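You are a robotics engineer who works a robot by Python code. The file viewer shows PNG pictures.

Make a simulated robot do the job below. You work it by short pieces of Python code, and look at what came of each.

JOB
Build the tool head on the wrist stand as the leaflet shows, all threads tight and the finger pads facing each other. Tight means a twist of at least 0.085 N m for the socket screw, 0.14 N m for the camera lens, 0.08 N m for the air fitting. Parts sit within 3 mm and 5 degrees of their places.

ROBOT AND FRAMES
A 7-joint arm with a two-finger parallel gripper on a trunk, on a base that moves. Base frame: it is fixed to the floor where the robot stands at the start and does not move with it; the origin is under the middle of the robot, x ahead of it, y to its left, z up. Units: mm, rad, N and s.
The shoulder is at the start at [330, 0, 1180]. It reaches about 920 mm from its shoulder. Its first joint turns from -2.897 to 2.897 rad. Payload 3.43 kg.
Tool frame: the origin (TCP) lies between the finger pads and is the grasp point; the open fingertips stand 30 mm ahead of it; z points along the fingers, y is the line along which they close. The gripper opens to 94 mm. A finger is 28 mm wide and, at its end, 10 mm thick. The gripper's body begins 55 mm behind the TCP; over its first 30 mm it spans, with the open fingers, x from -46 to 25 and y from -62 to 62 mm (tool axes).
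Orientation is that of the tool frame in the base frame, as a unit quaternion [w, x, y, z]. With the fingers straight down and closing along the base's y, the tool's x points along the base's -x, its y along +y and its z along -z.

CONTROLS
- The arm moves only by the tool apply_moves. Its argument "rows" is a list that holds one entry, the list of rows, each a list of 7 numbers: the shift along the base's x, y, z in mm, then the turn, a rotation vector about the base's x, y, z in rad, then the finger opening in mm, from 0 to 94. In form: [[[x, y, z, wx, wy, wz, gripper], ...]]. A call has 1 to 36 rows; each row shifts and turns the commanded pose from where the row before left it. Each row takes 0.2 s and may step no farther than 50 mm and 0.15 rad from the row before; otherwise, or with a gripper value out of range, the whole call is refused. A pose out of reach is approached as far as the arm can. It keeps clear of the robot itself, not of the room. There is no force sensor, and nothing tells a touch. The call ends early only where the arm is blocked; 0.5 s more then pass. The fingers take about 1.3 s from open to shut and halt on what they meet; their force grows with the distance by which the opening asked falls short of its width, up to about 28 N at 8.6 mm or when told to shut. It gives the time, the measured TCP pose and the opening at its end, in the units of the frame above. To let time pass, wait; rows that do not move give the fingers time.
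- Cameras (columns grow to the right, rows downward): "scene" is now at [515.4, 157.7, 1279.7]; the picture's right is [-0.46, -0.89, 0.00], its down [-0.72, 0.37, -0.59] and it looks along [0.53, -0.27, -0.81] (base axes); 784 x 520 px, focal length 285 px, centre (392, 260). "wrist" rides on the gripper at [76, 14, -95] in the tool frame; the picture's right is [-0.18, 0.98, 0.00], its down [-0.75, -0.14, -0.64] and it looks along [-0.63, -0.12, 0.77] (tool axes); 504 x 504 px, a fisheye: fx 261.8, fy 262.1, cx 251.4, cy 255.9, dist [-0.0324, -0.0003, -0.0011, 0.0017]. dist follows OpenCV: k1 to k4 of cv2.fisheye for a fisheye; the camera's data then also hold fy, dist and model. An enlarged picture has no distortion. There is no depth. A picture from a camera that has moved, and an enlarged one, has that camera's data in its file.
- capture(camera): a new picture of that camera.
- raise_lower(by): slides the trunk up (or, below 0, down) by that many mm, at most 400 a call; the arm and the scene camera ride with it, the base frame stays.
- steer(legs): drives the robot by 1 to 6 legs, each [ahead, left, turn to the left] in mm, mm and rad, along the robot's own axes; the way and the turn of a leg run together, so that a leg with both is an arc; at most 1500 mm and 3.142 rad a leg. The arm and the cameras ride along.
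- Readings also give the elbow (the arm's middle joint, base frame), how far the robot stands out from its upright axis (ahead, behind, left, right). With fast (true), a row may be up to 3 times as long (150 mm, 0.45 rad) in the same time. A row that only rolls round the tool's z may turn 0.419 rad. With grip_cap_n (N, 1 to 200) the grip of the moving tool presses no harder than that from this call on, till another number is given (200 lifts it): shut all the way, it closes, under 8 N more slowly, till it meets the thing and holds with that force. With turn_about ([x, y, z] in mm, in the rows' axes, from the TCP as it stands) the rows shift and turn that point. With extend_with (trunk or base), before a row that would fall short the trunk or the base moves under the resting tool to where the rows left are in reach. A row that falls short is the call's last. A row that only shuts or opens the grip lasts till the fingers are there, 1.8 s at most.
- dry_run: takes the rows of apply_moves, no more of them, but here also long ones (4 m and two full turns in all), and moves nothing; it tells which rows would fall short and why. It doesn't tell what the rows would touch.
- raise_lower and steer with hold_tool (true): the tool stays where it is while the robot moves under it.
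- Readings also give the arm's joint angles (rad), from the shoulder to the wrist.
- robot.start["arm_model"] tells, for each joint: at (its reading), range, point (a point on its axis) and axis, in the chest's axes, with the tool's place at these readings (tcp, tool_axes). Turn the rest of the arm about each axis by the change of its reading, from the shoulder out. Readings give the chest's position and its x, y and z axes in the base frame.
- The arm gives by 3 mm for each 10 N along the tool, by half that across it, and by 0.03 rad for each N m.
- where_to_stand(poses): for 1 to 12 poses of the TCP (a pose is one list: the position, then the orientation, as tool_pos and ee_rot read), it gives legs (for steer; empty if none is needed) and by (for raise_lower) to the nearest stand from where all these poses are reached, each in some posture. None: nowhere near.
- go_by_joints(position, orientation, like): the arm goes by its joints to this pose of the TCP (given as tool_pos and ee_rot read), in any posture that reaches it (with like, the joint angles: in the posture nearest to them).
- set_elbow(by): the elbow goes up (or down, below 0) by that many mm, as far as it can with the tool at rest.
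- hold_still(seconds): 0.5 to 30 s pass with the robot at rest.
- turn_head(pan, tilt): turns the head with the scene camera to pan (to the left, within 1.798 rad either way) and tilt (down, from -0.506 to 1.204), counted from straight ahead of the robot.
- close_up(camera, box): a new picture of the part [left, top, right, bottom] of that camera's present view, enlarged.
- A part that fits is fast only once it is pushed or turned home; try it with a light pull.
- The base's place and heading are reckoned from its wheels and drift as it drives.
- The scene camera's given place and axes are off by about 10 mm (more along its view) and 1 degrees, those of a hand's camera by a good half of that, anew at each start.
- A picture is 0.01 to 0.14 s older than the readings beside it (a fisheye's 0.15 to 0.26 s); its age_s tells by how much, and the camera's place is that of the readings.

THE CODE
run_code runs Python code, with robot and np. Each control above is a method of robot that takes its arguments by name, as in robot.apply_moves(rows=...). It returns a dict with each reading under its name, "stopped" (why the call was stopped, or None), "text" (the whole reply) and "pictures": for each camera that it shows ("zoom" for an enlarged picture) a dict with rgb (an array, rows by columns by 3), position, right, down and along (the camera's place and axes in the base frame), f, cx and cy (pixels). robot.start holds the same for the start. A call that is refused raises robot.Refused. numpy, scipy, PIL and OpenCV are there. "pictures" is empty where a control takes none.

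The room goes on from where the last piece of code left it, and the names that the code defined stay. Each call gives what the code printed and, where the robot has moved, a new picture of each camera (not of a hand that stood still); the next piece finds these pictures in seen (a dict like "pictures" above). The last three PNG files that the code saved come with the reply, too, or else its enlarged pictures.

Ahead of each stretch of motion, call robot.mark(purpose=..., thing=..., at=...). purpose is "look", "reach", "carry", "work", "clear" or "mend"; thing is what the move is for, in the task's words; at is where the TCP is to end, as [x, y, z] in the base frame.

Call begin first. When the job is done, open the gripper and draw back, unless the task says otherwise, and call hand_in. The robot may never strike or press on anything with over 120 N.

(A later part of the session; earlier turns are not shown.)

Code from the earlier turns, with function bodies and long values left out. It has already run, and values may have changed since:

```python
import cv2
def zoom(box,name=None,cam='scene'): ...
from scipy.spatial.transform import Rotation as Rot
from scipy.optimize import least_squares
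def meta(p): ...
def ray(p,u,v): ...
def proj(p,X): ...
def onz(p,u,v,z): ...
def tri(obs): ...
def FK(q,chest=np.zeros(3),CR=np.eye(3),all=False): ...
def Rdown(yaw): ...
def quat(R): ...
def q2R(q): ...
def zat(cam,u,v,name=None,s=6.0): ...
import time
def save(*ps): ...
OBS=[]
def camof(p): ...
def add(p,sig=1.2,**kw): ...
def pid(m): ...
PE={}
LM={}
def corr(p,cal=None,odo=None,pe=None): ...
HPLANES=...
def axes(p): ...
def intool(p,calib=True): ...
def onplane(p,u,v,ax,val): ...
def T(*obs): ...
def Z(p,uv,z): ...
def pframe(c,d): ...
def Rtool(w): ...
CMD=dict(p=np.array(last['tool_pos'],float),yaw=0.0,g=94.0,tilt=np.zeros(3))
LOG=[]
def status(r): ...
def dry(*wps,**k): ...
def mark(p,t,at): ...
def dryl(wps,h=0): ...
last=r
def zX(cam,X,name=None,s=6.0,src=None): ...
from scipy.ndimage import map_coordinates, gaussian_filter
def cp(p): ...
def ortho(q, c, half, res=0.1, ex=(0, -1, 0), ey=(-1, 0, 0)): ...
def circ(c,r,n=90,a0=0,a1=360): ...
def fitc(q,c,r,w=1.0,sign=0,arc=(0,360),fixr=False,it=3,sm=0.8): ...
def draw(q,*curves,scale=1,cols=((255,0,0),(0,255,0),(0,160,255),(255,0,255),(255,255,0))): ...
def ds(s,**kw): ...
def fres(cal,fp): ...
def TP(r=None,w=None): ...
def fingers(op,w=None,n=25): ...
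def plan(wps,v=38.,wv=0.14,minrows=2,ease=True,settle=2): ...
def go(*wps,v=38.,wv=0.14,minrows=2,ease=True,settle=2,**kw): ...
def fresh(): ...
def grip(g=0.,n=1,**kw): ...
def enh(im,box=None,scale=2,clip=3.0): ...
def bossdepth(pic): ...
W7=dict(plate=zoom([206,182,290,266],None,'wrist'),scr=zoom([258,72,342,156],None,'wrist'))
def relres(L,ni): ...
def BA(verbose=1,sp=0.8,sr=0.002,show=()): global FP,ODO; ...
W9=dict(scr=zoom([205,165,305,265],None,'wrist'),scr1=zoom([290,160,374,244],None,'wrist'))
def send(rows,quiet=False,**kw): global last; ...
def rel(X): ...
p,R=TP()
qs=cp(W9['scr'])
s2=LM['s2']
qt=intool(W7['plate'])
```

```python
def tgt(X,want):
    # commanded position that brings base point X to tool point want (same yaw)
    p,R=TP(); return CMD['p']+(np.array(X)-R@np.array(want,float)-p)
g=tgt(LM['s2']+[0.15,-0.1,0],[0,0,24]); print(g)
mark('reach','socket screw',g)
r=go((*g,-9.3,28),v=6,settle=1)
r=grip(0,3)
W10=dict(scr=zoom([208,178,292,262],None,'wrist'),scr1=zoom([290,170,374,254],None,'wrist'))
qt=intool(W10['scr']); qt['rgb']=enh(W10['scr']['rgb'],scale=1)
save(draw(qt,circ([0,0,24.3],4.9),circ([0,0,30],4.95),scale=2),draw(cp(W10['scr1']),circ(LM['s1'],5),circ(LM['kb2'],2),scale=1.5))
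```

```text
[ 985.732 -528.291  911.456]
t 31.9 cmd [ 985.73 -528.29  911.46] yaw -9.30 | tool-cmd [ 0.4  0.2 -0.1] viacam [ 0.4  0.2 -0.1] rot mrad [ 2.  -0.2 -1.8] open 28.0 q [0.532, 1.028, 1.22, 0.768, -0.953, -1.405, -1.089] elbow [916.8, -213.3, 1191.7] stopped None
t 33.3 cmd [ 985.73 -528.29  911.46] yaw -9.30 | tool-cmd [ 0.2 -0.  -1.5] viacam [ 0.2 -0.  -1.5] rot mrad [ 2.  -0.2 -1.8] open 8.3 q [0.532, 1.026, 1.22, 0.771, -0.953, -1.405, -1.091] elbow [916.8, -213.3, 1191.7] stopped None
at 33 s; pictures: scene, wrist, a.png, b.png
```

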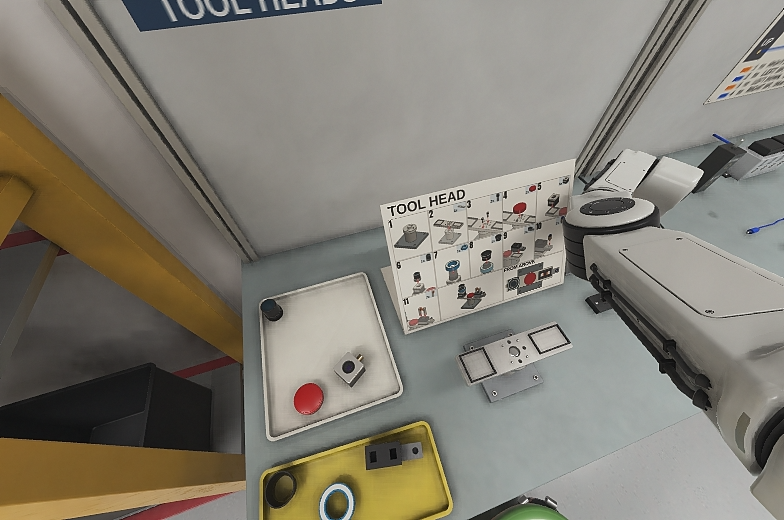

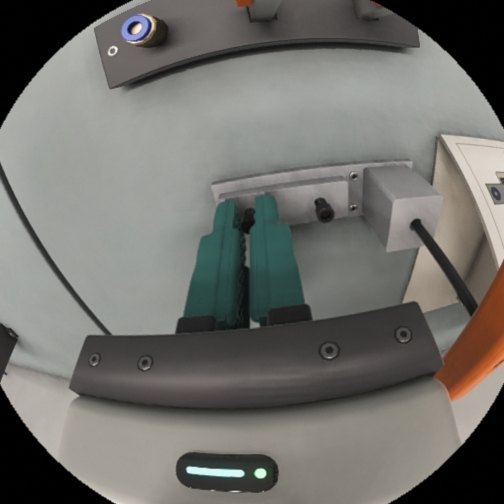

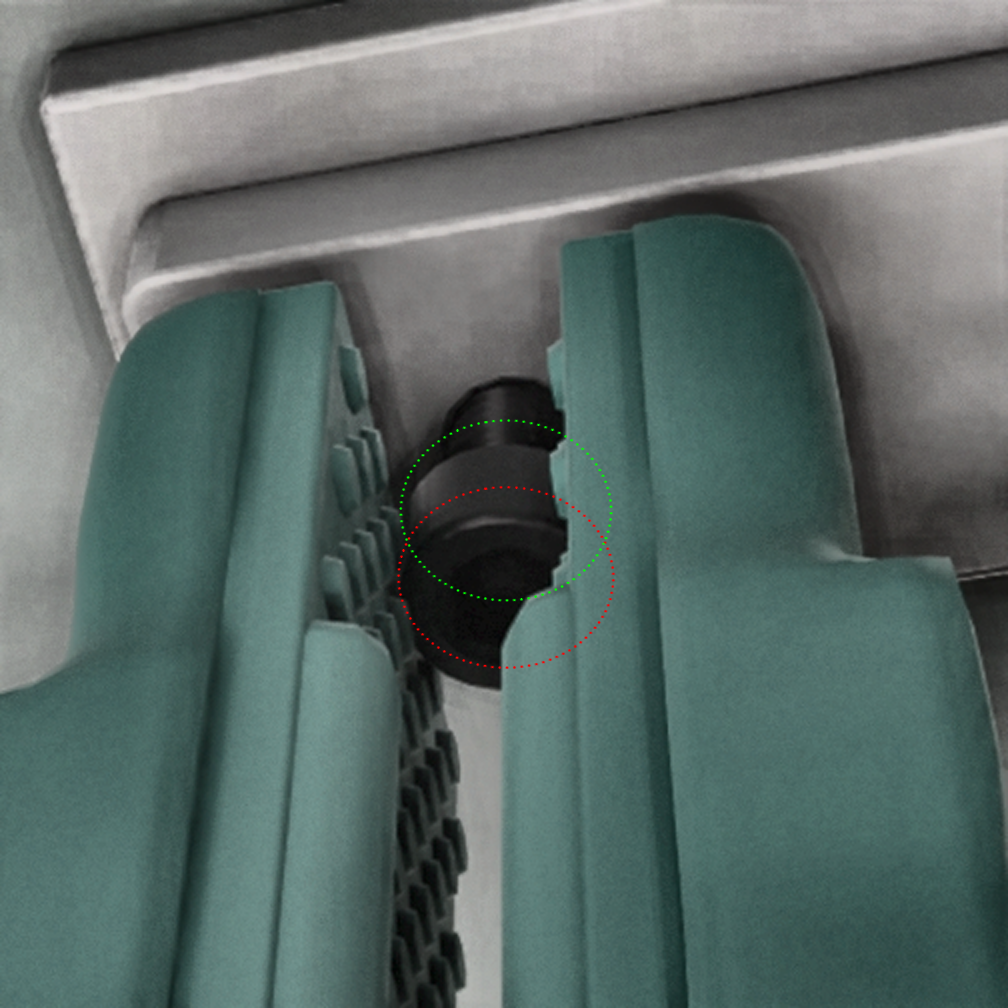

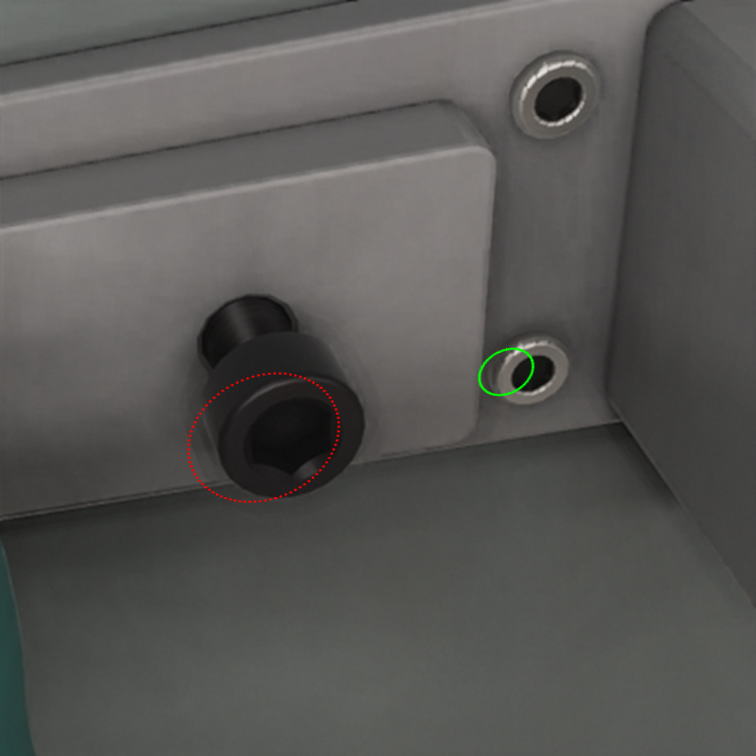

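```python
add(W10['scr1'],**ds(1.5,s1=(291,436),kb1=(557,96),kb2=(531,371)))
BA(1); print('s2 in tool',rel(LM['s2']),'true-cmd',TP()[0]-CMD['p'])
h=LM['qFar']
wps=[(CMD['p'][0],CMD['p'][1],945,-9.3,0),(965,-500,1015,0,0),(920,-300,1040,35,0),(h[0],h[1]-8,1018,68,0),(h[0],h[1],1003,70,0)]
print(dryl([w[:4] for w in wps]+[(h[0],h[1],985,70),(h[0],h[1],984,-255)]))
mark('carry','socket screw',[h[0],h[1],985])
r=go(*wps)
W11=dict(scr=zoom([208,158,292,242],None,'wrist'),wide=zoom([170,120,330,280],None,'wrist'))
qt=intool(W11['scr']); qt['rgb']=enh(W11['scr']['rgb'],scale=1)
save(draw(qt,circ([0,0,23],4.9),circ([0,0,48],3),scale=2),draw(cp(W11['wide']),circ(LM['qFar'],3.75),circ(LM['qNear'],3.75),circ(LM['qC'],10.7),circ(LM['qDow'],3.75),scale=2))
```

```text
cost 99.3 dof 262 fp [13.642  1.044 28.959] wrist [-1.214 -1.522  3.963] [-5.746  3.857  0.567]
s2 in tool [-0.312  0.266 23.128] true-cmd [ 0.108 -1.479 -0.764]
(9, 'every row is in reach')
t 37.0 cmd [ 906.37 -135.24 1003.  ] yaw 70.00 | tool-cmd [-1.4  3.1 -2.3] viacam [-1.4  3.1 -2.3] rot mrad [-3.3 -2.3 -4.7] open 8.3 q [-0.867, 1.028, 1.833, 2.26, -0.99, -1.726, -2.634] elbow [888.3, 198.9, 1175.1] stopped None
at 37 s; pictures: scene, wrist, a.png, b.png
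```

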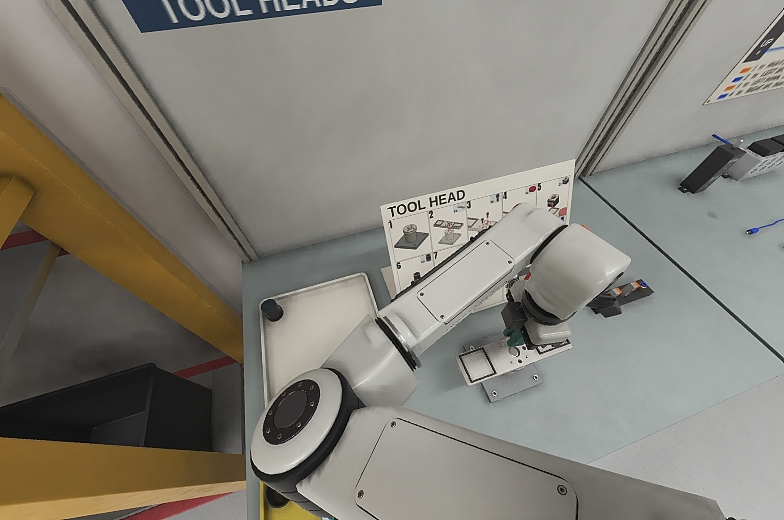

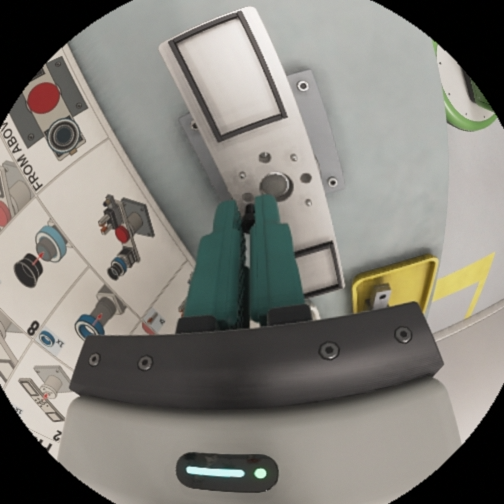

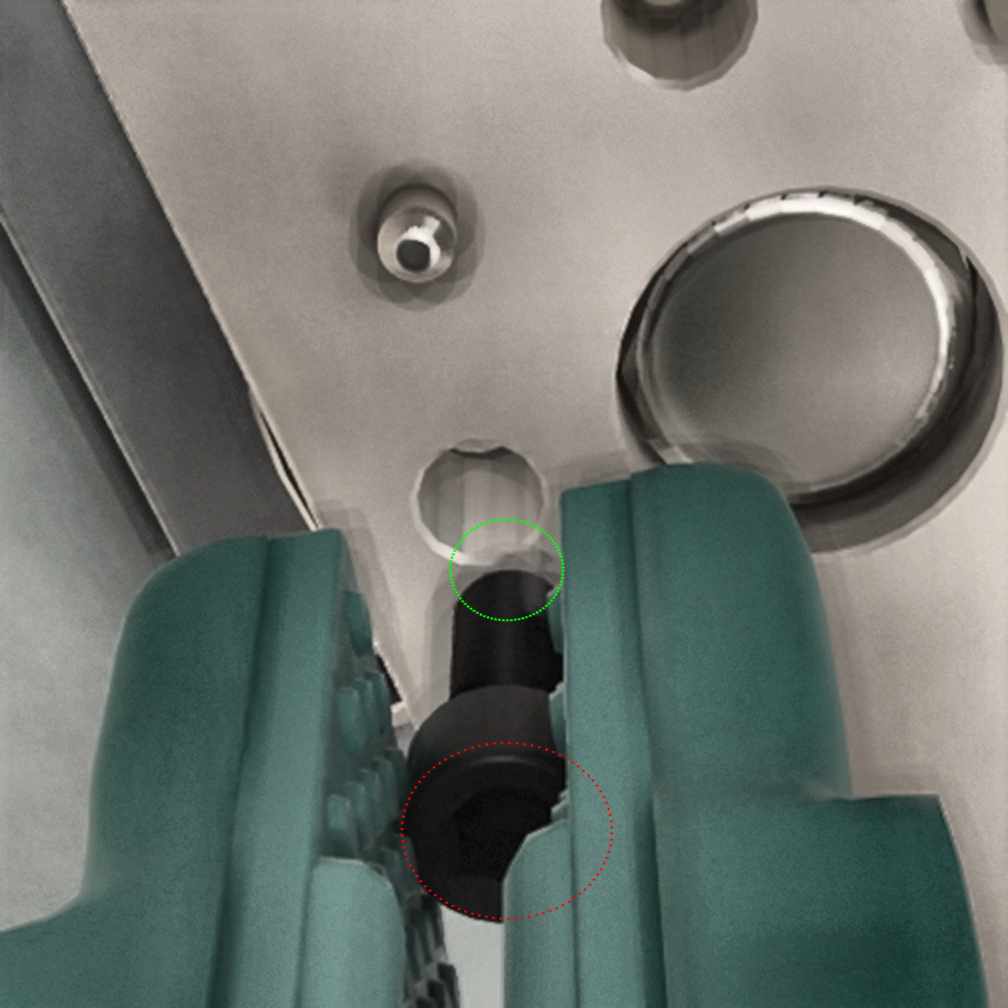

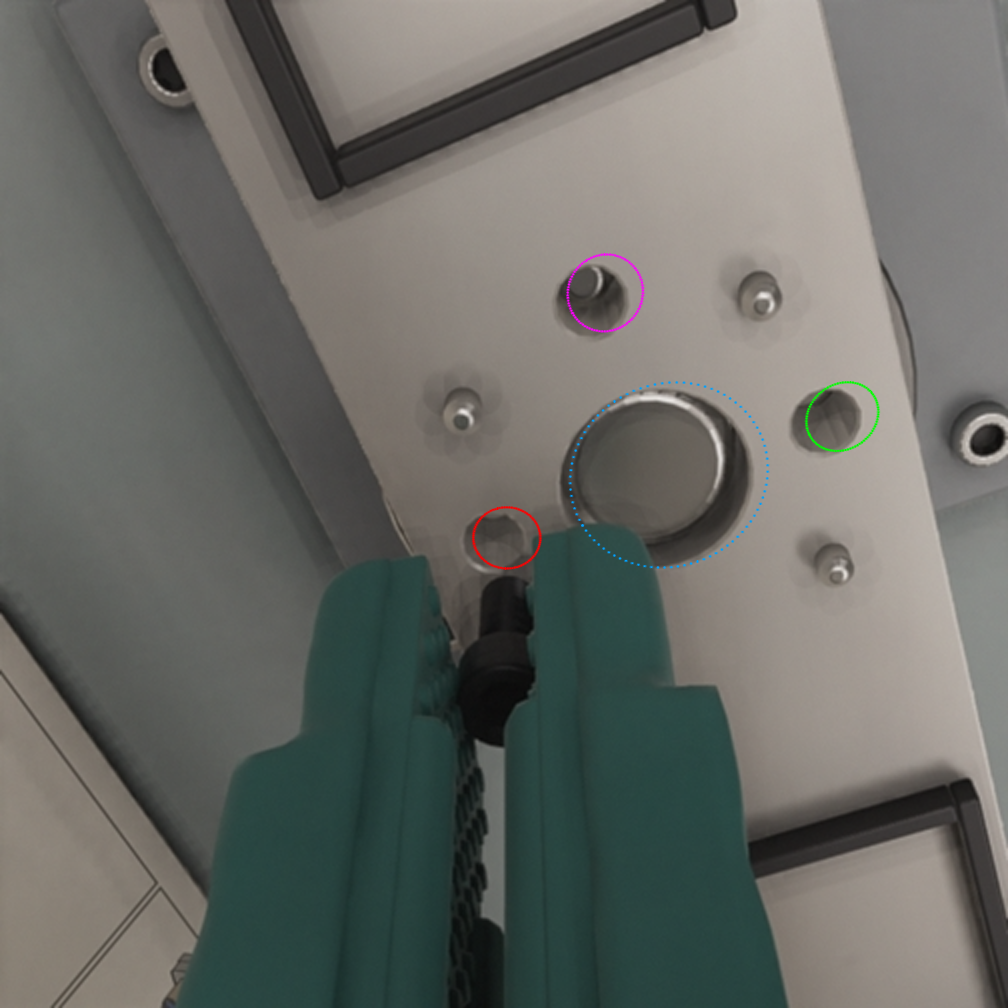

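```python
add(W7['plate'],**ds(1.5,pinNL=(56,258),pinFL=(635,163),pinNR=(196,690),pinFR=(696,620)))
add(W11['wide'],sig=0.9,**ds(2,pinFR=(461,417),pinNR=(763,303),pinNL=(838,571),bFL=(985,439)))
qw=cp(W11['wide'])
for nm,uv,r0,arc in (('qDow',(593,300),3.77,(0,360)),('qNear',(827,422),3.77,(0,360)),('qC',(656,479),10.7,(80,370))):
    c,r_,e=fitc(qw,onz(qw,uv[0]/2,uv[1]/2,947.5),r0,0.6,arc=arc,sm=0.6); print(nm,c,r_,e,proj(qw,c)*2); add(W11['wide'],sig=0.8,**{nm:tuple(proj(qw,c))})
qz=cp(W11['scr']); c,r_,e=fitc(qz,onz(qz,479/2,502/2,947.5),3.77,0.4); print(c,r_,e,proj(qz,c)*2); add(W11['scr'],qFar=tuple(proj(qz,c)),**ds(2,pinFR=(415,255)))
HPLANES.append(['pinFR','pinNR','pinNL','pinFL'])
BA(1,show=('qFar','qNear','qC','qDow','pinFR','pinNR','pinNL','boss','hFar','hNear'))
p,R=TP(); print('true-cmd',p-CMD['p'],Rot.from_matrix(R@Rdown(CMD['yaw']).T).as_rotvec()*1000,'hole in tool',rel(LM['qFar']))
S11=zat('scene',515,345)
qt=intool(W11['scr']); qt['rgb']=enh(W11['scr']['rgb'],scale=1)
save(draw(qt,circ([-0.3,0.05,23.3],4.9),circ([-0.3,0.05,29],4.95),circ([-0.3,0.05,42.2],3),scale=2)[400:1000,300:800],draw(cp(S11),circ(LM['qFar'],3.75),circ(p+R@[-0.3,0,42.5],3),scale=1.5))
```

```text
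qDow [ 885.794 -153.166  947.5  ] 3.4132278411472283 0.04905729183396623 [589.471 301.094]
qNear [ 870.382 -129.443  947.5  ] 3.613026498040267 0.08065637911911794 [825.525 421.243]
qC [ 889.139 -132.666  947.5  ] 10.2454038562391 0.05535154101598838 [653.526 481.852]
[ 908.004 -135.212  947.5  ] 3.586919484672239 0.15020071393906864 [480.684 506.506]
cost 178.7 dof 280 fp [13.645  1.044 28.986] wrist [-1.201 -1.538  3.967] [-5.713  3.91   0.703]
boss       [ 887.966 -132.288  943.535] [0.394 0.435 1.018]
hFar       [ 906.77  -135.476  935.793] [0.424 0.511 1.069]
hNear      [ 869.218 -129.344  935.781] [0.413 0.511 1.067]
pinFR      [ 901.499 -150.676  950.731] [0.472 0.49  1.032]
pinNL      [ 874.246 -113.973  950.602] [0.42  0.432 1.028]
pinNR      [ 869.215 -145.355  950.709] [0.437 0.477 1.031]
qC         [ 887.685 -132.245  947.425] [0.402 0.434 1.017]
qDow       [ 884.237 -152.997  947.469] [0.414 0.463 1.02 ]
qFar       [ 906.442 -135.076  947.484] [0.397 0.432 1.019]
qNear      [ 868.838 -129.076  947.438] [0.425 0.439 1.02 ]
  bad pinNR wrist [ 915.2  -57.9 1064.8] (130.5, 459.8333333333333) [ 0.566 -3.295]
  bad pinFR wrist [ 915.2  -57.9 1064.8] (463.8333333333333, 413.1666666666667) [ 5.537 -4.734]
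  bad pinFR wrist [ 865.3 -199.5 1096.7] (230.25, 208.25) [-2.749  1.024]
  bad bFL wrist [ 865.3 -199.5 1096.7] (492.25, 219.25) [1.946 2.528]
  bad pinFR wrist [ 865.3 -199.5 1096.7] (207.25, 127.25) [-6.39  -3.035]
true-cmd [-0.901  1.486 -1.432] [-1.858 -1.246 -5.222] hole in tool [ 0.827 -1.277 54.088]
at 37 s; pictures: a.png, b.png
```

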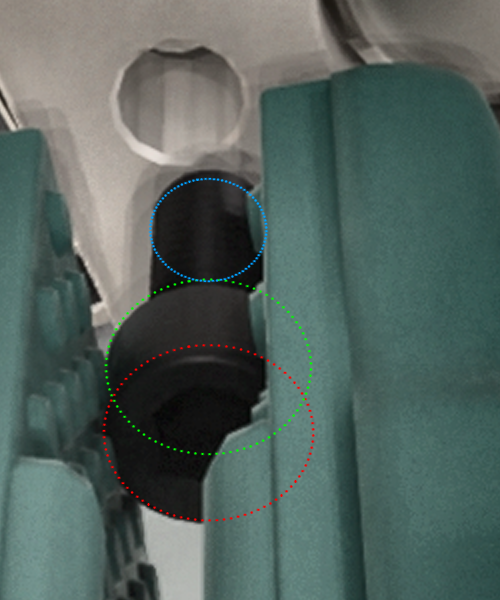

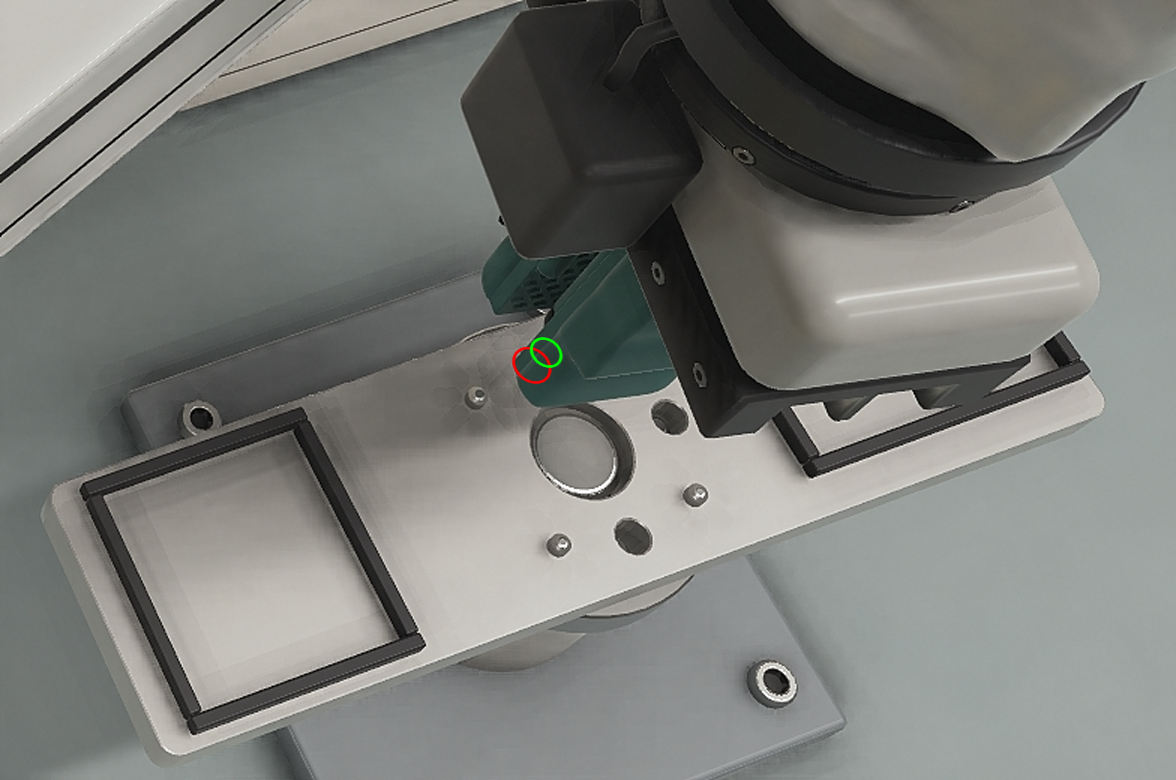

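```python
for o in list(OBS):
    if o[1].startswith('pin') and len(o[1])==5 and abs(o[0]['position'][1]+57.9)<0.1: OBS.remove(o)
BA(1,show=('qFar','qNear','qC'))
qt=intool(W11['scr']); zpl=rel(LM['qFar'])[2]; hh=onplane(qt,480/2-.25,504/2-.25,2,zpl); print(rel(LM['qFar']),hh)
def tmove(dx,dy,dz):
    return CMD['p']+Rdown(CMD['yaw'])@np.array([dx,dy,dz],float)
def yawd(): return float(np.rad2deg(CMD['yaw']))
g=tmove(hh[0]+0.3,hh[1]-0.05,zpl-44-1.0)
r=go((*g,70,0),v=4)
W12=dict(scr=zoom([208,158,292,242],None,'wrist'),wide=zoom([190,130,330,270],None,'wrist'))
qt=intool(W12['scr']); qt['rgb']=enh(W12['scr']['rgb'],scale=1)
save(draw(qt,circ([-0.3,0.05,45],3.77),scale=2),draw(cp(W12['wide']),circ(LM['qNear'],3.75),circ(LM['qC'],10.7),circ(LM['qDow'],3.75),scale=2))
```

```text
Traceback (most recent call last):
  File "code49", line 3, in <module>
    if o[1].startswith('pin') and len(o[1])==5 and abs(o[0]['position'][1]+57.9)<0.1: OBS.remove(o)
                                                                                      ~~~~~~~~~~^^^
ValueError: The truth value of an array with more than one element is ambiguous. Use a.any() or a.all()
at 37 s; pictures: none, as the robot has not moved
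```

```python
OBS[:]=[o for o in OBS if not(o[1].startswith('pin') and len(o[1])==5 and abs(o[0]['position'][1]+57.9)<0.1)]
BA(1,show=('qFar','qNear','qC'))
qt=intool(W11['scr']); zpl=rel(LM['qFar'])[2]; hh=onplane(qt,480/2-.25,504/2-.25,2,zpl); print(rel(LM['qFar']),hh)
def tmove(dx,dy,dz):
    return CMD['p']+Rdown(CMD['yaw'])@np.array([dx,dy,dz],float)
def yawd(): return float(np.rad2deg(CMD['yaw']))
g=tmove(hh[0]+0.3,hh[1]-0.05,zpl-44-1.0)
r=go((*g,70,0),v=4)
W12=dict(scr=zoom([208,158,292,242],None,'wrist'),wide=zoom([190,130,330,270],None,'wrist'))
qt=intool(W12['scr']); qt['rgb']=enh(W12['scr']['rgb'],scale=1)
save(draw(qt,circ([-0.3,0.05,45],3.77),scale=2),draw(cp(W12['wide']),circ(LM['qNear'],3.75),circ(LM['qC'],10.7),circ(LM['qDow'],3.75),scale=2))
```

```text
cost 106.8 dof 272 fp [13.635  1.027 28.945] wrist [-1.408 -1.643  3.953] [-6.738  5.204  1.381]
qC         [ 887.831 -131.97   947.864] [0.405 0.424 1.015]
qFar       [ 906.57  -134.767  947.966] [0.4   0.424 1.017]
qNear      [ 869.025 -128.783  947.899] [0.425 0.428 1.017]
[ 0.808 -1.204 54.066] [ 0.903 -1.239 54.066]
t 38.5 cmd [ 907.17 -136.81  993.93] yaw 70.00 | tool-cmd [-0.9  0.   0.3] viacam [-0.9  0.   0.3] rot mrad [-1.6 -1.1 -4.7] open 8.3 q [-0.862, 1.018, 1.841, 2.241, -0.977, -1.717, -2.627] elbow [887.9, 197.7, 1173.6] stopped None
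at 39 s; pictures: scene, wrist, a.png, b.png
```

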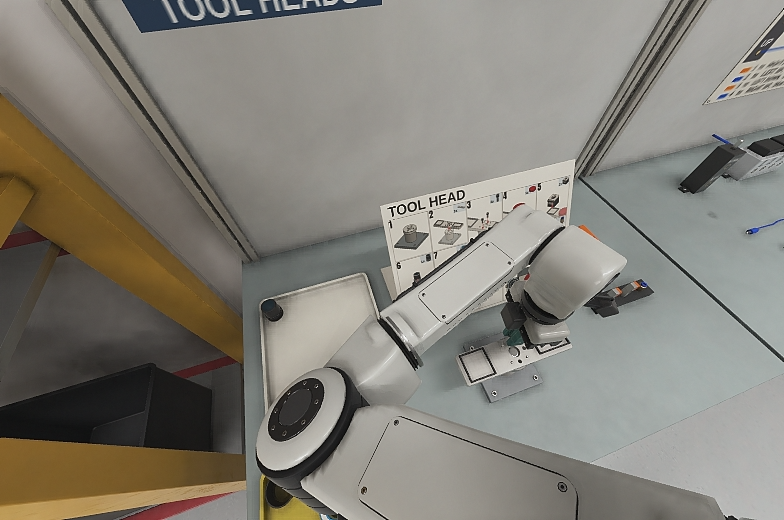

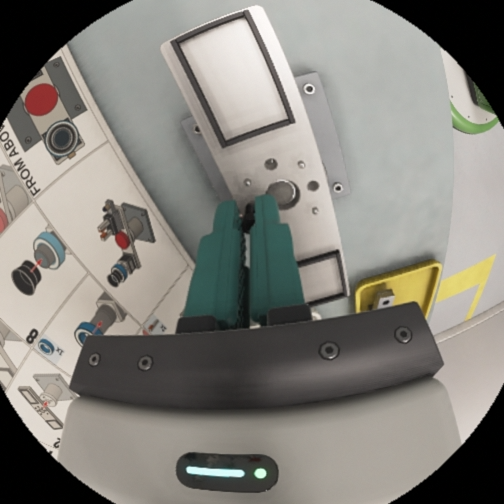

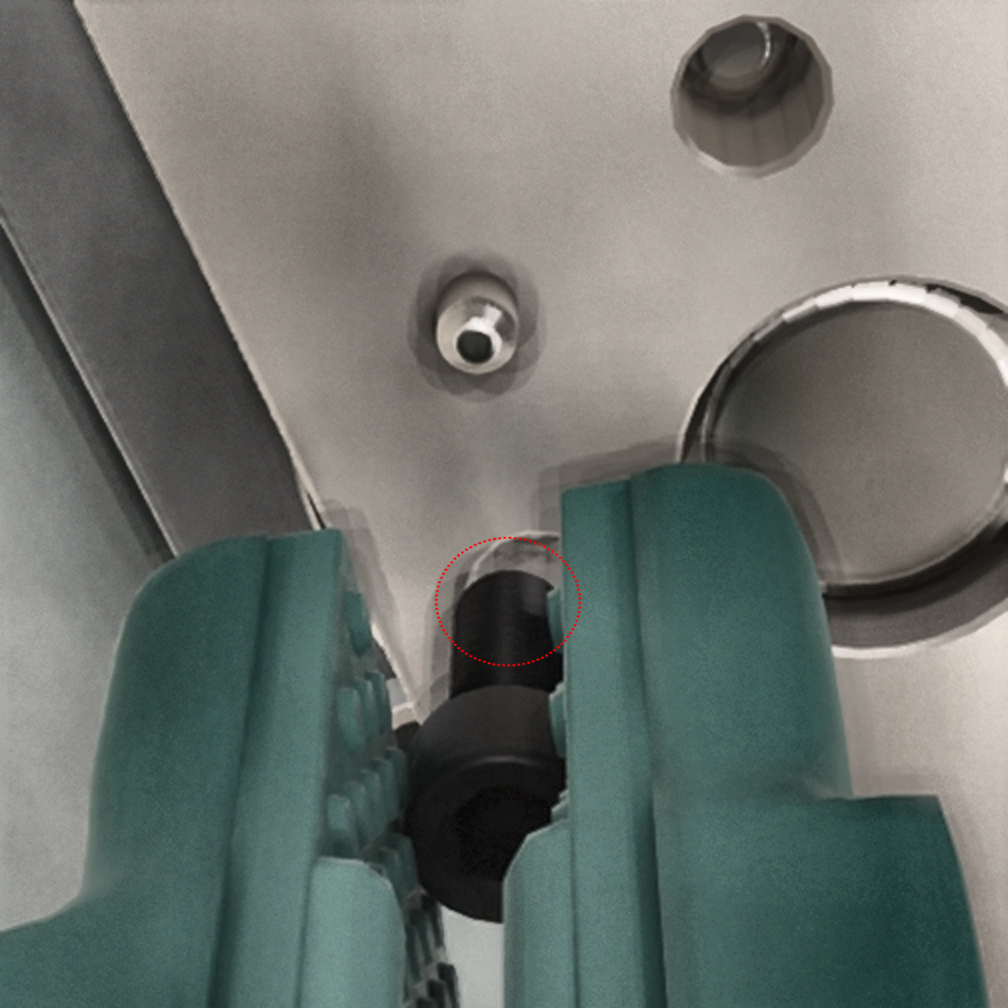

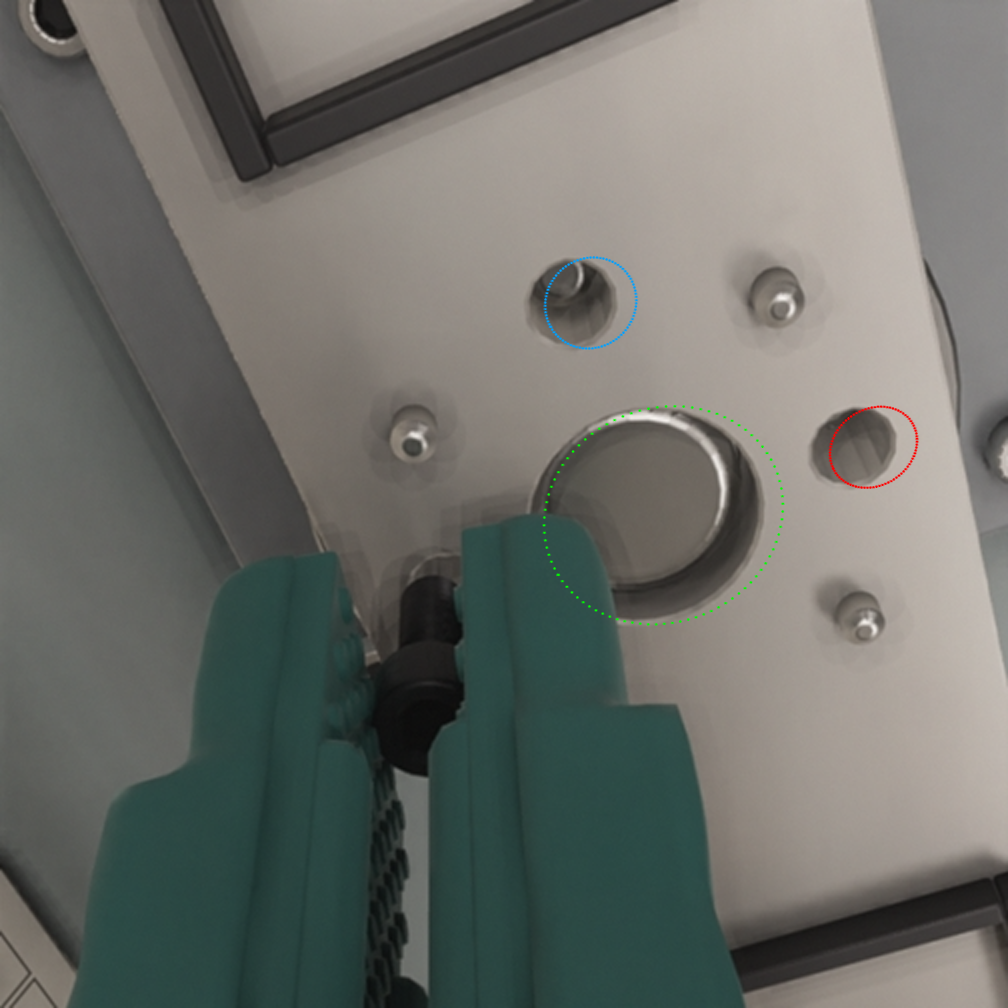

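```python
add(W12['wide'],sig=0.9,**ds(2,pinFR=(413,445),pinNR=(781,307),pinNL=(866,627),qDow=(572,303),qNear=(853,447)))
add(W12['scr'],**ds(2,pinFR=(475,345),qDow=(751,96)))
BA(1,show=('qFar','qNear','qC'))
def where(X=None):
    p,R=TP(); print('true-cmd',p-CMD['p'],'rot',Rot.from_matrix(R@Rdown(CMD['yaw']).T).as_rotvec()*1000, '' if X is None else ('in tool',rel(X)))
where(LM['qFar'])
q=cp(W12['scr']); q['rgb']=enh(q['rgb'],scale=1)
save(draw(q,circ(LM['qFar'],3.77),circ(LM['qC'],10.7),circ(LM['qDow'],3.77),scale=2))
```

```text
cost 126.2 dof 288 fp [13.634  1.024 28.94 ] wrist [-1.389 -1.639  3.94 ] [-6.753  5.265  1.449]
qC         [ 887.855 -132.032  947.821] [0.386 0.388 0.978]
qFar       [ 906.603 -134.841  947.915] [0.379 0.387 0.979]
qNear      [ 869.032 -128.877  947.837] [0.404 0.39  0.979]
true-cmd [0.483 0.219 0.578] rot [-0.8   -0.197 -2.344] ('in tool', array([-1.319,  1.607, 46.595]))
at 39 s; pictures: a.png
```

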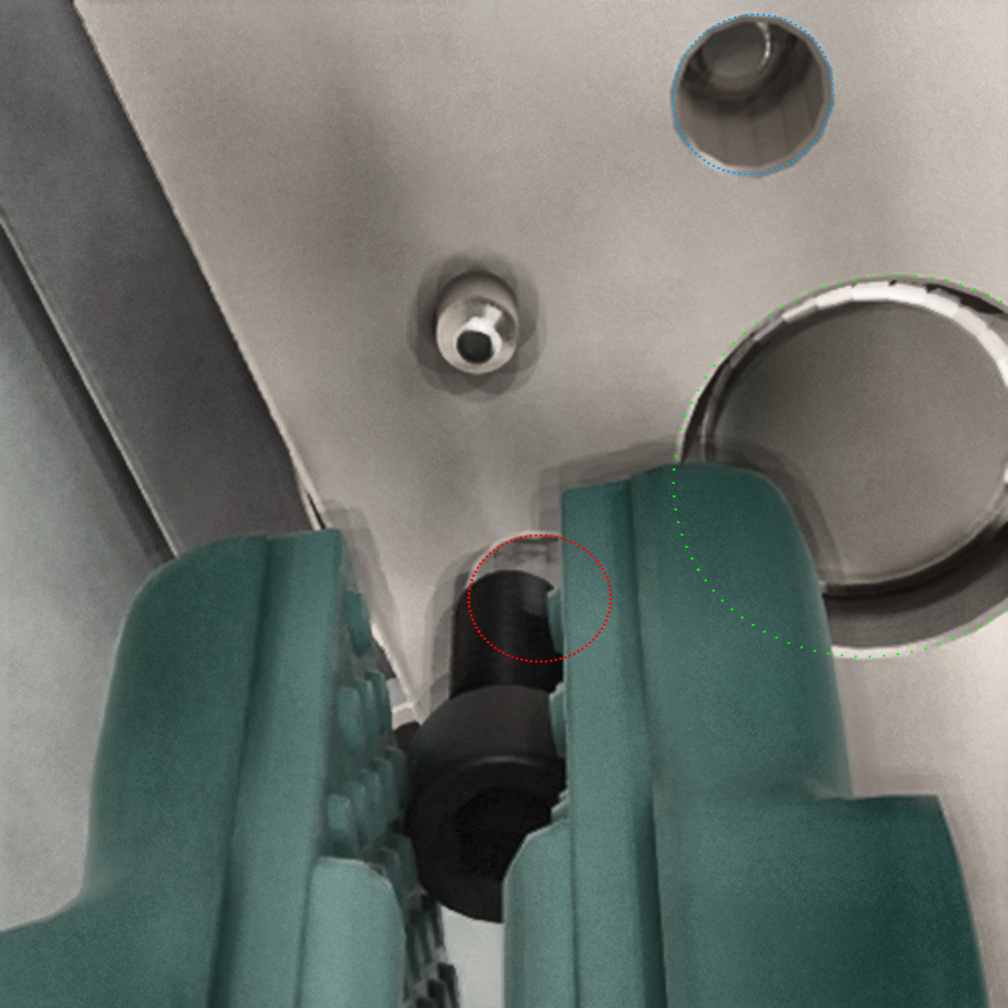

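```python
def pnp(obs,sp=1.2,sr=0.003,verbose=True):
    # obs: list of (picture, landmark or point, u, v); refines only this pose
    m=dict(meta(obs[0][0]),cam=camof(obs[0][0])); k=pid(m)
    def res(x):
        out=[(proj(corr(dict(meta(p),cam=m['cam']),pe=x),LM[n] if isinstance(n,str) else n)-[u,v])/1.0 for p,n,u,v in obs]
        return np.r_[np.concatenate(out),x/[sp,sp,sp,sr,sr,sr]]
    s=least_squares(res,np.zeros(6),x_scale=[1,1,1,.002,.002,.002],loss='soft_l1',f_scale=2); PE[k]=s.x
    if verbose: print('pnp resid',np.round(s.fun[:-6],1))
from scipy.ndimage import uniform_filter
def track(ref,new,X,half=5.0,search=3.5,res=0.05):
    # where the flat patch round point X (as seen in picture ref) shows in picture new
    X=LM[X] if isinstance(X,str) else np.array(X)
    a=ortho(cp(ref),X,half,res); qn=cp(new); b=ortho(qn,X,half+search,res)
    f=lambda im:(lambda g:(gaussian_filter(g,1.5)-gaussian_filter(g,14)).astype(np.float32))(cv2.cvtColor(im,cv2.COLOR_RGB2GRAY).astype(float))
    m=cv2.matchTemplate(f(b),f(a),cv2.TM_CCOEFF_NORMED); j,i=np.unravel_index(m.argmax(),m.shape)
    o=(b.shape[0]-a.shape[0])/2
    Y=X+np.array([0,-1.,0])*(i-o)*res+np.array([-1.,0,0])*(j-o)*res
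    return proj(qn,Y),float(m.max())
g=tmove(-1.0,1.55,1.6)
r=go((*g,70,0),v=4,settle=3)
W13=dict(scr=zoom([208,158,292,242],None,'wrist'),wide=zoom([190,130,330,270],None,'wrist'),b=zoom([280,60,380,220],None,'wrist'))
ob=[]
for key,n,hf in (('scr','pinFR',2),('scr','qDow',4),('wide','qNear',4.5),('wide','pinNR',2),('wide','pinNL',2)):
    uv,sc=track(W12[key],W13[key],n,hf); print(n,uv,sc); ob.append((W13[key],n,*uv))
pnp(ob); where(LM['qFar'])
q=cp(W13['scr']); q['rgb']=enh(q['rgb'],scale=1)
save(draw(q,circ(LM['qFar'],3.77),circ(LM['qC'],10.7),circ(LM['qDow'],3.77),scale=2))
```

```text
t 39.6 cmd [ 906.05 -135.34  992.33] yaw 70.00 | tool-cmd [0.1 0.2 0.6] viacam [0.1 0.2 0.6] rot mrad [-1.6 -1.1 -6.3] open 8.3 q [-0.869, 1.019, 1.848, 2.243, -0.972, -1.712, -2.623] elbow [886.8, 197.7, 1174.2] stopped None
pinFR [221.386 168.023] 0.9697109460830688
qDow [362.432  46.551] 0.6575617790222168
qNear [420.164 221.273] 0.9754379391670227
pinNR [383.47  149.685] 0.9695433974266052
pinNL [426.648 311.632] 0.9740734696388245
pnp resid [ 0.4  1.1 -0.4 -3.8  0.2  0.4 -0.2  0.8  0.3  0.3]
true-cmd [ 1.597 -1.251  2.178] rot [-0.8   -0.197 -2.344] ('in tool', array([-1.319,  1.607, 46.595]))
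at 40 s; pictures: scene, wrist, a.png
```

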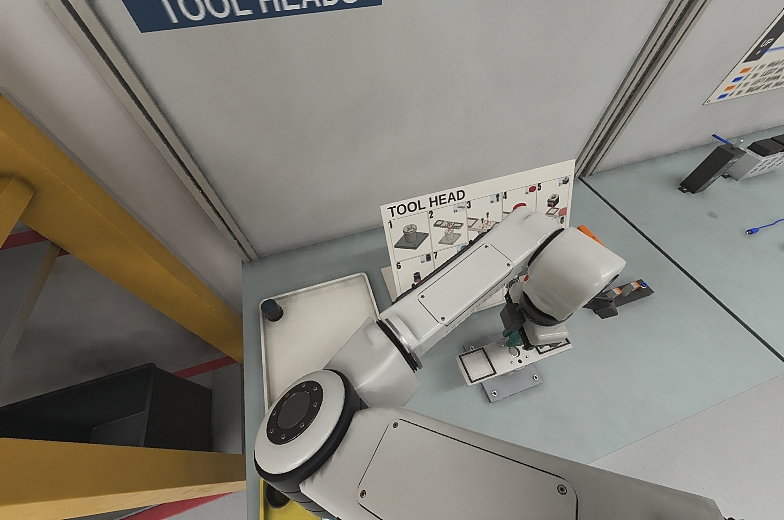

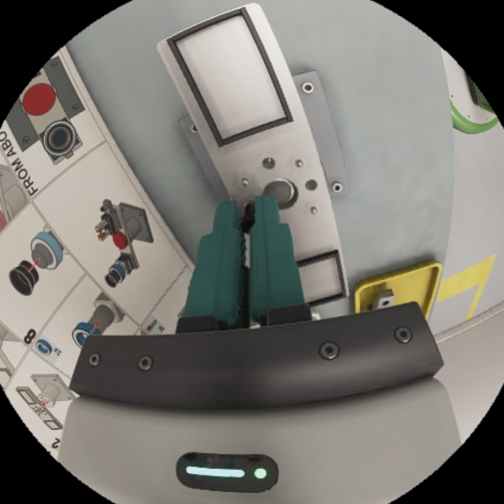

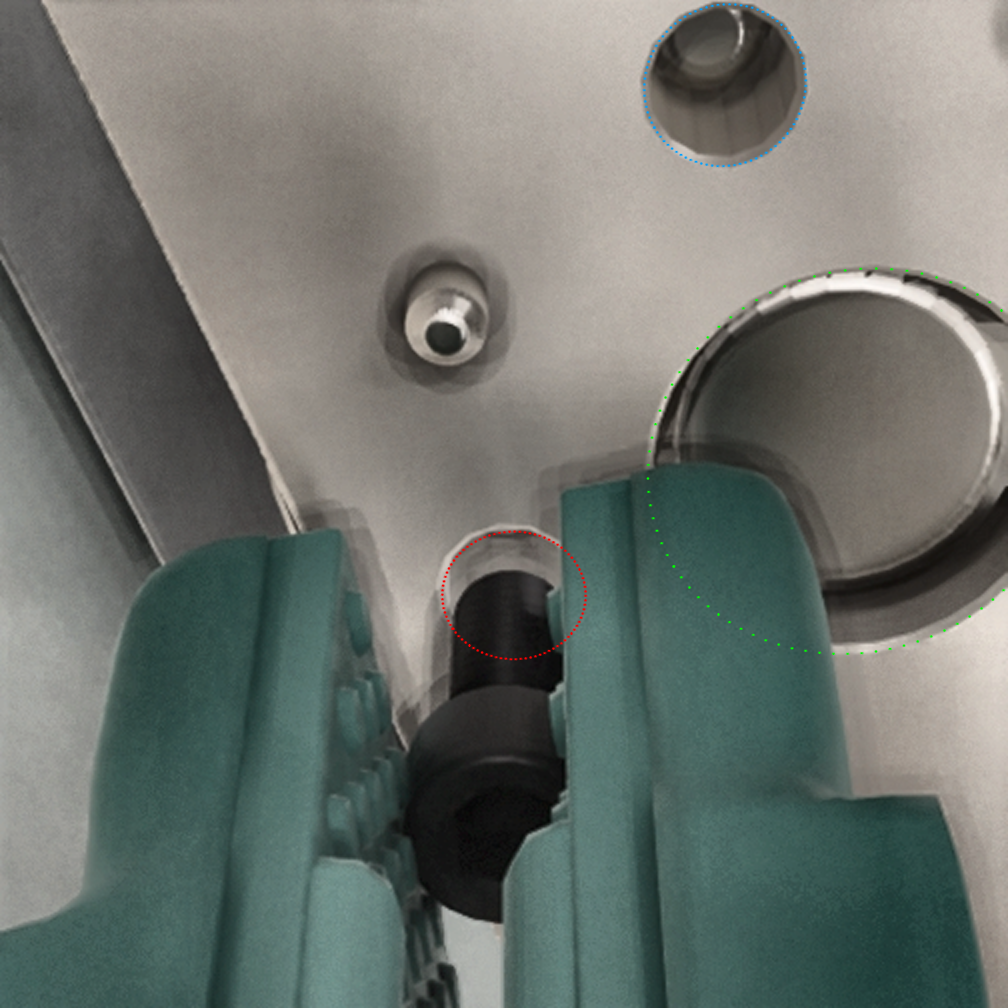

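```python
for i in range(2):
    c=robot.capture(camera='wrist'); print({k:v for k,v in c.items() if k not in('pictures','text')}); w=c['pictures']['wrist']; print(meta(w))
print(meta(seen['wrist'])); print(last['tool_pos'],last['ee_rot'])
Rt=q2R(last['ee_rot']); print(Rt.T@(w['position']-np.array(last['tool_pos'])),Rt.T@axes(w))
```

```text
{'stopped': None, 'taken': ''}
{'position': array([ 867.4, -200. , 1086.7]), 'right': array([-0.858,  0.513, -0.003]), 'down': array([0.393, 0.66 , 0.64 ]), 'along': array([ 0.331,  0.548, -0.768]), 'f': 261.8, 'cx': 251.4, 'cy': 255.9, 'fy': 262.1, 'dist': array([-0.032, -0.   , -0.001,  0.002]), 'model': 'fisheye', 'age_s': 0.245}
{'stopped': None, 'taken': ''}
{'position': array([ 867.4, -200. , 1086.7]), 'right': array([-0.858,  0.513, -0.003]), 'down': array([0.393, 0.66 , 0.64 ]), 'along': array([ 0.331,  0.548, -0.768]), 'f': 261.8, 'cx': 251.4, 'cy': 255.9, 'fy': 262.1, 'dist': array([-0.032, -0.   , -0.001,  0.002]), 'model': 'fisheye', 'age_s': 0.245}
{'position': array([ 867.4, -200. , 1086.7]), 'right': array([-0.858,  0.513, -0.003]), 'down': array([0.393, 0.66 , 0.64 ]), 'along': array([ 0.331,  0.548, -0.768]), 'f': 261.8, 'cx': 251.4, 'cy': 255.9, 'fy': 262.1, 'dist': array([-0.032, -0.   , -0.001,  0.002]), 'model': 'fisheye', 'age_s': 0.245}
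[906.2, -135.1, 992.9] [0.0, -0.571, 0.821, -0.001]
[ 74.452  13.638 -93.738] [[-0.183 -0.755 -0.63 ]
 [ 0.983 -0.14  -0.118]
 [ 0.001 -0.64   0.768]]
at 40 s; pictures: none, as the robot has not moved
```

```python
PCT=np.array([76.,14.2,-95.]); _a=np.array([[-0.184,0.983,0],[-0.7545,-0.141,-0.641],[-0.630,-0.118,0.7675]]).T; U,_,Vt=np.linalg.svd(_a); ACT=U@Vt
def status(r):
    w=seen['wrist']; R=Rtool(w); e=Rot.from_matrix(R@Rdown(CMD['yaw']).T).as_rotvec(); e2=Rot.from_matrix(q2R(r['ee_rot'])@Rdown(CMD['yaw']).T).as_rotvec()
    pc=w['position']-R@PCT
    print('t %.1f'%r['clock'],'cmd',np.round(CMD['p'],2),'yaw %.2f'%np.rad2deg(CMD['yaw']),'| tool-cmd',np.round(r['tool_pos']-CMD['p'],1),'viacam',np.round(pc-CMD['p'],1),'rot',np.round(e2*1000,1),np.round(e*1000,1),'open',r['opening'],'q',r['joint angles'],'stopped',r['stopped'])
    LOG.append((r['clock'],CMD['p'].copy(),CMD['yaw'],np.array(r['tool_pos']),pc,e,r['opening']))
def send(rows,**kw):
    global last
    for i in range(0,len(rows),36):
        ch=rows[i:i+36]
        r=robot.apply_moves(rows=[ch],**kw); last=r
        a=np.array(ch); CMD['p']=CMD['p']+a[:,:3].sum(0); CMD['yaw']+=a[:,5].sum(); CMD['g']=a[-1,6]
        if i+36>=len(rows) or r['stopped']: fresh(); status(r)
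        if r['stopped']: print(r['text']); raise RuntimeError('stopped: '+str(r['stopped']))
    return r
for p_,n,u,v in ob:
    if n!='qDow': add(p_,sig=0.8,**{n:(u,v)})
add(W13['scr'],**ds(2,qDow=(724,85)))
BA(1,show=('qFar','qNear','qC','s1','key5')); where(LM['qFar'])
qt=intool(W13['scr']); qt['rgb']=enh(W13['scr']['rgb'],scale=1)
print('head',fitc(qt,[-0.3,0,23.3],4.9,0.5,arc=(170,270),fixr=True))
for z in (43.4,): print('tip edge',onplane(qt,508/2,571/2,2,z),onplane(qt,453/2,640/2,2,z-2))
zpl=rel(LM['qFar'])[2]; print('hole near edge',onplane(qt,511/2,524/2,2,zpl),'left',onplane(qt,437/2,585/2,2,zpl))
```

```text
cost 108.4 dof 298 fp [13.612  0.876 28.79 ] wrist [-0.214 -1.678  4.128] [-6.249  6.255  0.882]
key5       [ 999.775 -443.626  987.896] [0.581 0.529 1.038]
qC         [ 888.045 -131.583  947.582] [0.338 0.351 0.948]
qFar       [ 906.771 -134.369  947.682] [0.332 0.35  0.949]
qNear      [ 869.261 -128.443  947.6  ] [0.354 0.352 0.948]
s1         [ 993.278 -488.413  887.611] [0.56  0.543 1.084]
true-cmd [0.819 1.095 0.113] rot [-2.48  -1.346 -5.111] ('in tool', array([ 0.064,  0.147, 44.766]))
head (array([-0.662, -0.022, 23.3  ]), 4.9, 0.055893584829681764)
tip edge [ 2.239  0.48  43.4  ] [-0.065 -2.834 41.4  ]
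hole near edge [ 4.123  0.99  44.766] left [ 1.378 -3.438 44.766]
at 40 s; pictures: none, as the robot has not moved
```

```python
g1=tmove(0.8,0.2,0.0); g2=tmove(0.8,0.2,9.0)
rows=[[*map(float,g1-CMD['p']),0,0,0,0.]]+[[0,0,-1.5,0,0,0,0.]]*2+[[0,0,-2.,0,0,0,0.]]*3+[[0,0,0,0,0,0,0.]]*2
r=send(rows)
W14=dict(scr=zoom([208,168,292,252],None,'wrist'),wide=zoom([190,130,330,270],None,'wrist'))
ob=[]
for key,n,hf in (('scr','pinFR',2),('wide','qNear',4.5),('wide','pinNR',2),('wide','pinNL',2)):
    uv,sc=track(W12[key],W14[key],n,hf); ob.append((W14[key],n,*uv))
pnp(ob); where(LM['qFar'])
q=cp(W14['scr']); q['rgb']=enh(q['rgb'],scale=1)
save(draw(q,circ(LM['qFar'],3.77),scale=2))
```

```text
t 41.3 cmd [ 905.59 -136.03  983.33] yaw 70.00 | tool-cmd [-0.5  1.7 -1.3] viacam [-0.5  1.3  0.1] rot [-1.6 -1.1 -4.7] [-1.3 -3.5 -5.4] open 8.3 q [-0.88, 1.009, 1.873, 2.232, -0.949, -1.696, -2.615] stopped None
pnp resid [-0.  -0.1 -0.1  0.2  0.2  0.2 -0.  -0.3]
true-cmd [ 0.004  1.639 -0.098] rot [-1.332 -3.745 -5.836] ('in tool', array([-0.425, -0.956, 35.558]))
at 41 s; pictures: scene, wrist, a.png
```

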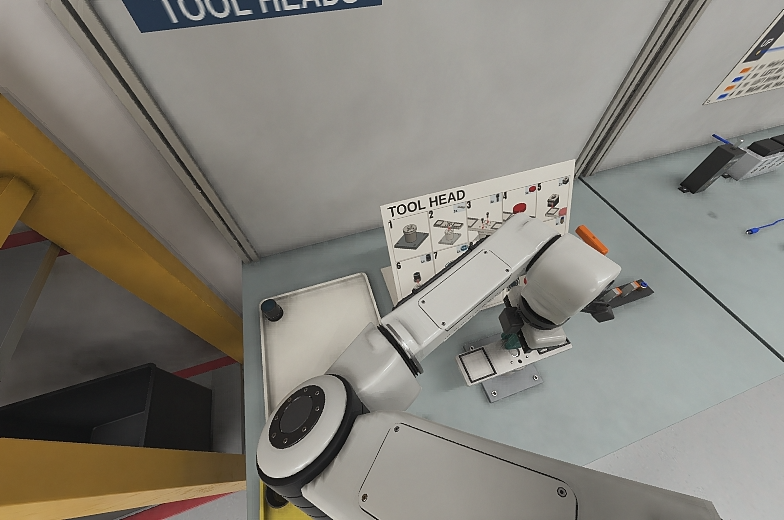

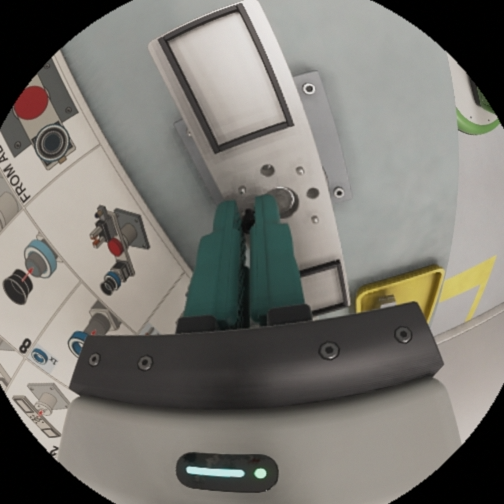

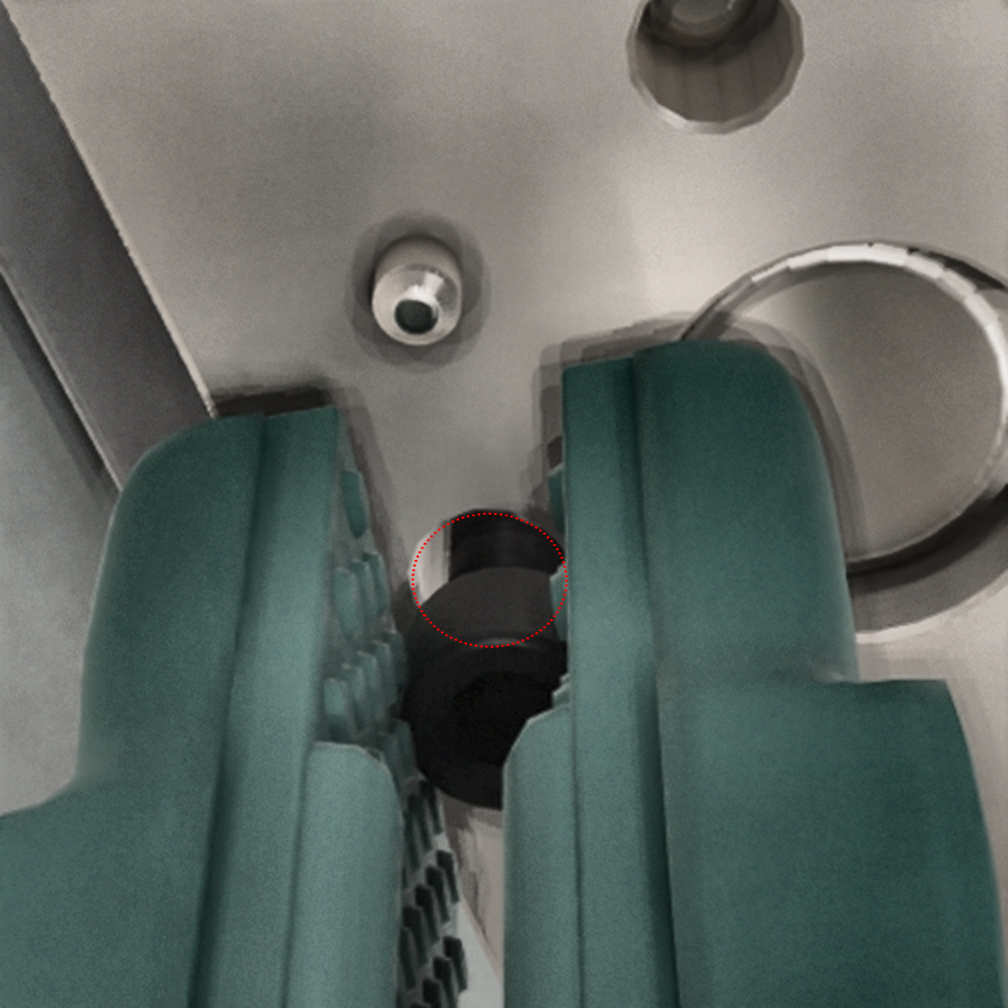

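```python
mark('clear','socket screw',CMD['p']+[0,0,20])
r=send([[0,0,0,0,0,0,28.]]+[[0,0,3.,0,0,0,28.],[0,0,8.,0,0,0,28.],[0,0,9.,0,0,0,28.],[0,0,0,0,0,0,28.],[0,0,0,0,0,0,28.]])
W15=dict(scr=zoom([208,158,292,242],None,'wrist'),wide=zoom([190,120,330,260],None,'wrist'))
ob=[]
for key,n,hf in (('scr','pinFR',2),('wide','qNear',4.5),('wide','pinNR',2),('wide','pinNL',2)):
    uv,sc=track(W12[key],W15[key],n,hf); ob.append((W15[key],n,*uv)); print(n,sc)
pnp(ob); where(LM['qFar'])
q=cp(W15['scr']); q['rgb']=enh(q['rgb'],scale=1)
save(draw(q,circ(LM['qFar'],3.77),circ(LM['qFar']+[0,0,8.7],4.9),scale=2))
```

```text
t 43.8 cmd [ 905.59 -136.03 1003.33] yaw 70.00 | tool-cmd [-0.9 -0.4 -0.1] viacam [-0.8 -1.7 -0.1] rot [-2.1 -3.9 -6.3] [-1.5 -3.  -6.3] open 28.4 q [-0.852, 1.026, 1.824, 2.26, -0.993, -1.731, -2.646] stopped None
pinFR 0.967288076877594
qNear 0.9519153833389282
pinNR 0.9674147963523865
pinNL 0.9609259963035583
pnp resid [ 0.2  0.1 -0.1 -0.3 -0.1  0.4 -0.2 -0.2]
true-cmd [ 0.078  0.143 -0.536] rot [-0.742 -3.705 -6.152] ('in tool', array([-1.772, -0.302, 55.119]))
at 44 s; pictures: scene, wrist, a.png
```

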